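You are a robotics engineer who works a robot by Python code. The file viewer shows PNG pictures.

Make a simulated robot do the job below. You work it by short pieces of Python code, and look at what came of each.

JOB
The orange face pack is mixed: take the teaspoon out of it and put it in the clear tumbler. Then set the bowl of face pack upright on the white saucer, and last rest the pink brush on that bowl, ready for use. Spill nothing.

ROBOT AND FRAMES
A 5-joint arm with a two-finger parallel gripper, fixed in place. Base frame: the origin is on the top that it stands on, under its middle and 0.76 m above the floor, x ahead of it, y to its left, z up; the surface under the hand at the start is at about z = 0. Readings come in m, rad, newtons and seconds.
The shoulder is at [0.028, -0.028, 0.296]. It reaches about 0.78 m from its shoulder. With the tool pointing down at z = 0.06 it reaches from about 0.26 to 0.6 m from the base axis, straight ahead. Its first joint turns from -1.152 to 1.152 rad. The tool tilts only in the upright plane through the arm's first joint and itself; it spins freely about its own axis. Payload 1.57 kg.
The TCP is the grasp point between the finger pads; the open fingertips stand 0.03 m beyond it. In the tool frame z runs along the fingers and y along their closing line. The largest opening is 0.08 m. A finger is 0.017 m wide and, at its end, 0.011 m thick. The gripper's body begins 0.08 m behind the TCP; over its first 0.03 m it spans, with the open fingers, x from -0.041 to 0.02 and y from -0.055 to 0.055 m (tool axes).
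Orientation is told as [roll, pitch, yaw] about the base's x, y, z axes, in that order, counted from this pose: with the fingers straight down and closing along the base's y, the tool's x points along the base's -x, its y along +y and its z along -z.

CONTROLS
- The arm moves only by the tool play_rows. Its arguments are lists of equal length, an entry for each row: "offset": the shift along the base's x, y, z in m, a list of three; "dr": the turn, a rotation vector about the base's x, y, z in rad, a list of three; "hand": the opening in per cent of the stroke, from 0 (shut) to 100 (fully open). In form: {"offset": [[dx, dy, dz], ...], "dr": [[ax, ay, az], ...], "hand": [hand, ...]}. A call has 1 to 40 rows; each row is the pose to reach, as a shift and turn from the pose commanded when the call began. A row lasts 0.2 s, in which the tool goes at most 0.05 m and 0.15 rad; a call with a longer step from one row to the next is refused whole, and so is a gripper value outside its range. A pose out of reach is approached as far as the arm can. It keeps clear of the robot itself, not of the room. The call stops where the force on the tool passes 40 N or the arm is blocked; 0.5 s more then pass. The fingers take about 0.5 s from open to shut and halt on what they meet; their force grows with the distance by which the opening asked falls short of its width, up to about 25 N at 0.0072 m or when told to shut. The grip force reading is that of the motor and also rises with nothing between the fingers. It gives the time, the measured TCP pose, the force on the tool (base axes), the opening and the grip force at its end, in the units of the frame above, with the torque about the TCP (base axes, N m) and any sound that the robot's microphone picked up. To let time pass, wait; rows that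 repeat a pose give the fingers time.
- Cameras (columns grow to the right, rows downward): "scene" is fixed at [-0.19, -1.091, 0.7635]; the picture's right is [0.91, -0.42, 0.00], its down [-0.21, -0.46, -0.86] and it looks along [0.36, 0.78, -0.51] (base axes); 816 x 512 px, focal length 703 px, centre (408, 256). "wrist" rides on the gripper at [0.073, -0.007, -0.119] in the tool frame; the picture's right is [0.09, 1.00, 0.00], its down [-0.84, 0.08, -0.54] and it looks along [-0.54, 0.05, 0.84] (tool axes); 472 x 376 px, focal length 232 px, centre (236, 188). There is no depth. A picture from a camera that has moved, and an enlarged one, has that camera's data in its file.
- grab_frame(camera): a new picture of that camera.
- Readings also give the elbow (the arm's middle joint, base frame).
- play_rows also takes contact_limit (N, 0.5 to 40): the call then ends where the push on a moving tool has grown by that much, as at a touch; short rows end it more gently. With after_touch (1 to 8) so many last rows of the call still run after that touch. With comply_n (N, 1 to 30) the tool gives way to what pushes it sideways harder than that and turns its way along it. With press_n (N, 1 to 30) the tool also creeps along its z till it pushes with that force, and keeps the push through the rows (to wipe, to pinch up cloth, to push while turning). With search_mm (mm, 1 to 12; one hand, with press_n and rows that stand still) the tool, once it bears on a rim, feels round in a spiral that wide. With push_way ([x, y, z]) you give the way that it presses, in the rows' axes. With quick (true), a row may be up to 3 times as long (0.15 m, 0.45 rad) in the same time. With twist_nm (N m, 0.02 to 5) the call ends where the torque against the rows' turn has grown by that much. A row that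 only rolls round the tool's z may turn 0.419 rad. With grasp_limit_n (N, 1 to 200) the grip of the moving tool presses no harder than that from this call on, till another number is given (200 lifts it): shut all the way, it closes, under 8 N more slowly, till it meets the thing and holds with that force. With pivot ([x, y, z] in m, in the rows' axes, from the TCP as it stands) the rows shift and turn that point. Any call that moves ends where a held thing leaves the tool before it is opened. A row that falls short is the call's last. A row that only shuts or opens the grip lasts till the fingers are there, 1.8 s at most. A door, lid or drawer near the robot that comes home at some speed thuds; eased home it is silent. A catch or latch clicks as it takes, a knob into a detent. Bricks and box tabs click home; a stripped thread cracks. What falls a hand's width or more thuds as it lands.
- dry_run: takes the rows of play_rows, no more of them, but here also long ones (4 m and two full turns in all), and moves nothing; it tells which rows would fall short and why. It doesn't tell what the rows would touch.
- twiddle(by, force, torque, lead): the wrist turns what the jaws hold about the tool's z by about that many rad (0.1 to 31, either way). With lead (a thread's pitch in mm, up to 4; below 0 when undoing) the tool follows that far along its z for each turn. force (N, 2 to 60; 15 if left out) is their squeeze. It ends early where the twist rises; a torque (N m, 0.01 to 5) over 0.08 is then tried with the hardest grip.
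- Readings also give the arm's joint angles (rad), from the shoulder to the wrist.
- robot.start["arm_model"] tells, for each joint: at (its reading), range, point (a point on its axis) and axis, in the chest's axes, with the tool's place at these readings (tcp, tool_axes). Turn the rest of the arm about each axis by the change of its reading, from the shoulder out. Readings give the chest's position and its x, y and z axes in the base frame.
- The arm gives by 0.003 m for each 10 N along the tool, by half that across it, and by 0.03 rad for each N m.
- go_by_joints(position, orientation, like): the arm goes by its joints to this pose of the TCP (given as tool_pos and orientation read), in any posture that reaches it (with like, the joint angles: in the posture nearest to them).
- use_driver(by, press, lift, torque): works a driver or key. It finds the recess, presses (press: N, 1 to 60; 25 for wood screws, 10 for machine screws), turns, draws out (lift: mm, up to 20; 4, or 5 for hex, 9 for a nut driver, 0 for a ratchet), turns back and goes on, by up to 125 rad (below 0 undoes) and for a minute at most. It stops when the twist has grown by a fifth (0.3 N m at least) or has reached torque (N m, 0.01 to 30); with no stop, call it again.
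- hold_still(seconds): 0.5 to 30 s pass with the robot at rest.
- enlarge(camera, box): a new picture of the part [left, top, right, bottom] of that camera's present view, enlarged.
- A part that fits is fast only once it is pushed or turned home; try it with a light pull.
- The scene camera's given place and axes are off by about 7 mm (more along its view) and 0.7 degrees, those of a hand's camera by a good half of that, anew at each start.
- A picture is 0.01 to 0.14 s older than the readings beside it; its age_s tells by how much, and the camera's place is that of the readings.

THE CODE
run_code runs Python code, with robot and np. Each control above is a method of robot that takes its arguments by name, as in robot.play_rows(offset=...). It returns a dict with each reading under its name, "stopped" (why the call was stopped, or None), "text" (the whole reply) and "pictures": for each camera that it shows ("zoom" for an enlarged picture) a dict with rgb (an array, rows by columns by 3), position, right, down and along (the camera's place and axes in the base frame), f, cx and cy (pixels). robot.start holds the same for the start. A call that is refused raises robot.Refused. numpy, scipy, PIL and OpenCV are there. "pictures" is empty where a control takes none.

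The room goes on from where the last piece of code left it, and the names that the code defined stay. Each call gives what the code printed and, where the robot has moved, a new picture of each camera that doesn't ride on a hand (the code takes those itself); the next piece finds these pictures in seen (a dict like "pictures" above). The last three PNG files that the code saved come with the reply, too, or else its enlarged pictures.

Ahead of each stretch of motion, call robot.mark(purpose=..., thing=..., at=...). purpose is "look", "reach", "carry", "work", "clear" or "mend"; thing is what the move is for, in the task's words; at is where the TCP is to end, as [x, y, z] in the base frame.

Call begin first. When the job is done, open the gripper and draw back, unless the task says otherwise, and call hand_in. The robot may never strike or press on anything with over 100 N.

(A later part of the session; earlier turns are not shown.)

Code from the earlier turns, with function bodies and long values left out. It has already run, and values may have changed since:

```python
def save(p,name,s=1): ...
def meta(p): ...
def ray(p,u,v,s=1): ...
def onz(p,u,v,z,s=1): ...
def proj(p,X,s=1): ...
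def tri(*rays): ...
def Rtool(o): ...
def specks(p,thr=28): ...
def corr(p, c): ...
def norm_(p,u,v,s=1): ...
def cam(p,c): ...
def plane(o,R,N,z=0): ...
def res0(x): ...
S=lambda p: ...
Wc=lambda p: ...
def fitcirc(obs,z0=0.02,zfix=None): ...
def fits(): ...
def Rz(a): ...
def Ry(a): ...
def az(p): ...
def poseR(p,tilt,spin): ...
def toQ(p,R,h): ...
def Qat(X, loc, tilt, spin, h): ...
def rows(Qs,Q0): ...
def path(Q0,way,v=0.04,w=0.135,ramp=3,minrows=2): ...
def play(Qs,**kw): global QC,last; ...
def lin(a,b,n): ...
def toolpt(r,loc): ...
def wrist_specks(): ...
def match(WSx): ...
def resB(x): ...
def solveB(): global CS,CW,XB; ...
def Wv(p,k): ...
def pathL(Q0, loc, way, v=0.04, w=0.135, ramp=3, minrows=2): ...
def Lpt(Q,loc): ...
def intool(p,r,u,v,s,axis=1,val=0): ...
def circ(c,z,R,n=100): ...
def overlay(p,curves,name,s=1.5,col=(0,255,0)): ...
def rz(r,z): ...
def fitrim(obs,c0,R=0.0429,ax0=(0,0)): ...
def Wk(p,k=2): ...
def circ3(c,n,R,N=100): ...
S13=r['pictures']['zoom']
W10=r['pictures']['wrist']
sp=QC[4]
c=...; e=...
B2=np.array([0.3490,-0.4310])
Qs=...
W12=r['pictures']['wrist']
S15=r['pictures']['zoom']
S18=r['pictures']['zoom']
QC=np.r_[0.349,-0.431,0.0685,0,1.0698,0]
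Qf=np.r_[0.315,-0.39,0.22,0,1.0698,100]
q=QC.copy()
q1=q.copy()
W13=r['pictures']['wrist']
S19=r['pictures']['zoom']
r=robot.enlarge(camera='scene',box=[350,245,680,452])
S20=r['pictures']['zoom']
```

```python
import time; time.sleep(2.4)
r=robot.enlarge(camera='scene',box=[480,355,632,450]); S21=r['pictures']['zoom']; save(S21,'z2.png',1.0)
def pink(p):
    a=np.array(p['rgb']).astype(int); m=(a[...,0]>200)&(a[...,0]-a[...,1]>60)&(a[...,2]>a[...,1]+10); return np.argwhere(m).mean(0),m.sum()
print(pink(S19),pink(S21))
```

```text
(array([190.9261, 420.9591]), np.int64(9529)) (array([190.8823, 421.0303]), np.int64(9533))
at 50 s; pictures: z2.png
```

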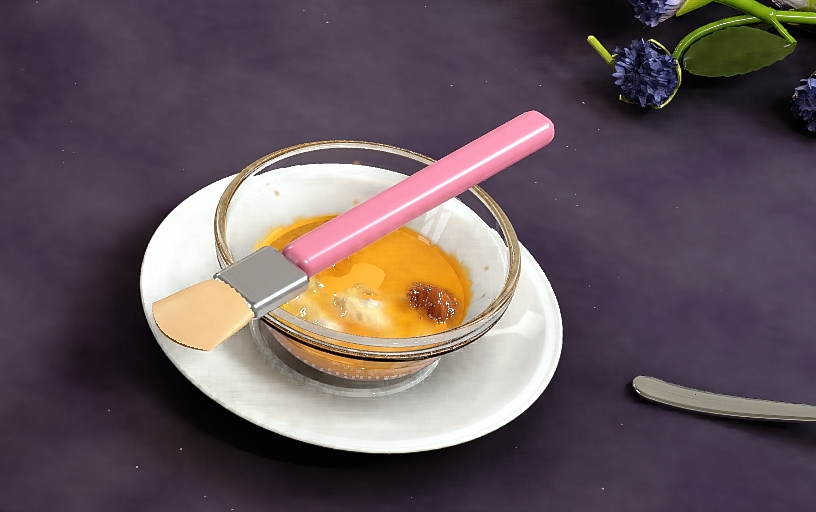

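Request:
hand_in()

```text
Handed in.
```

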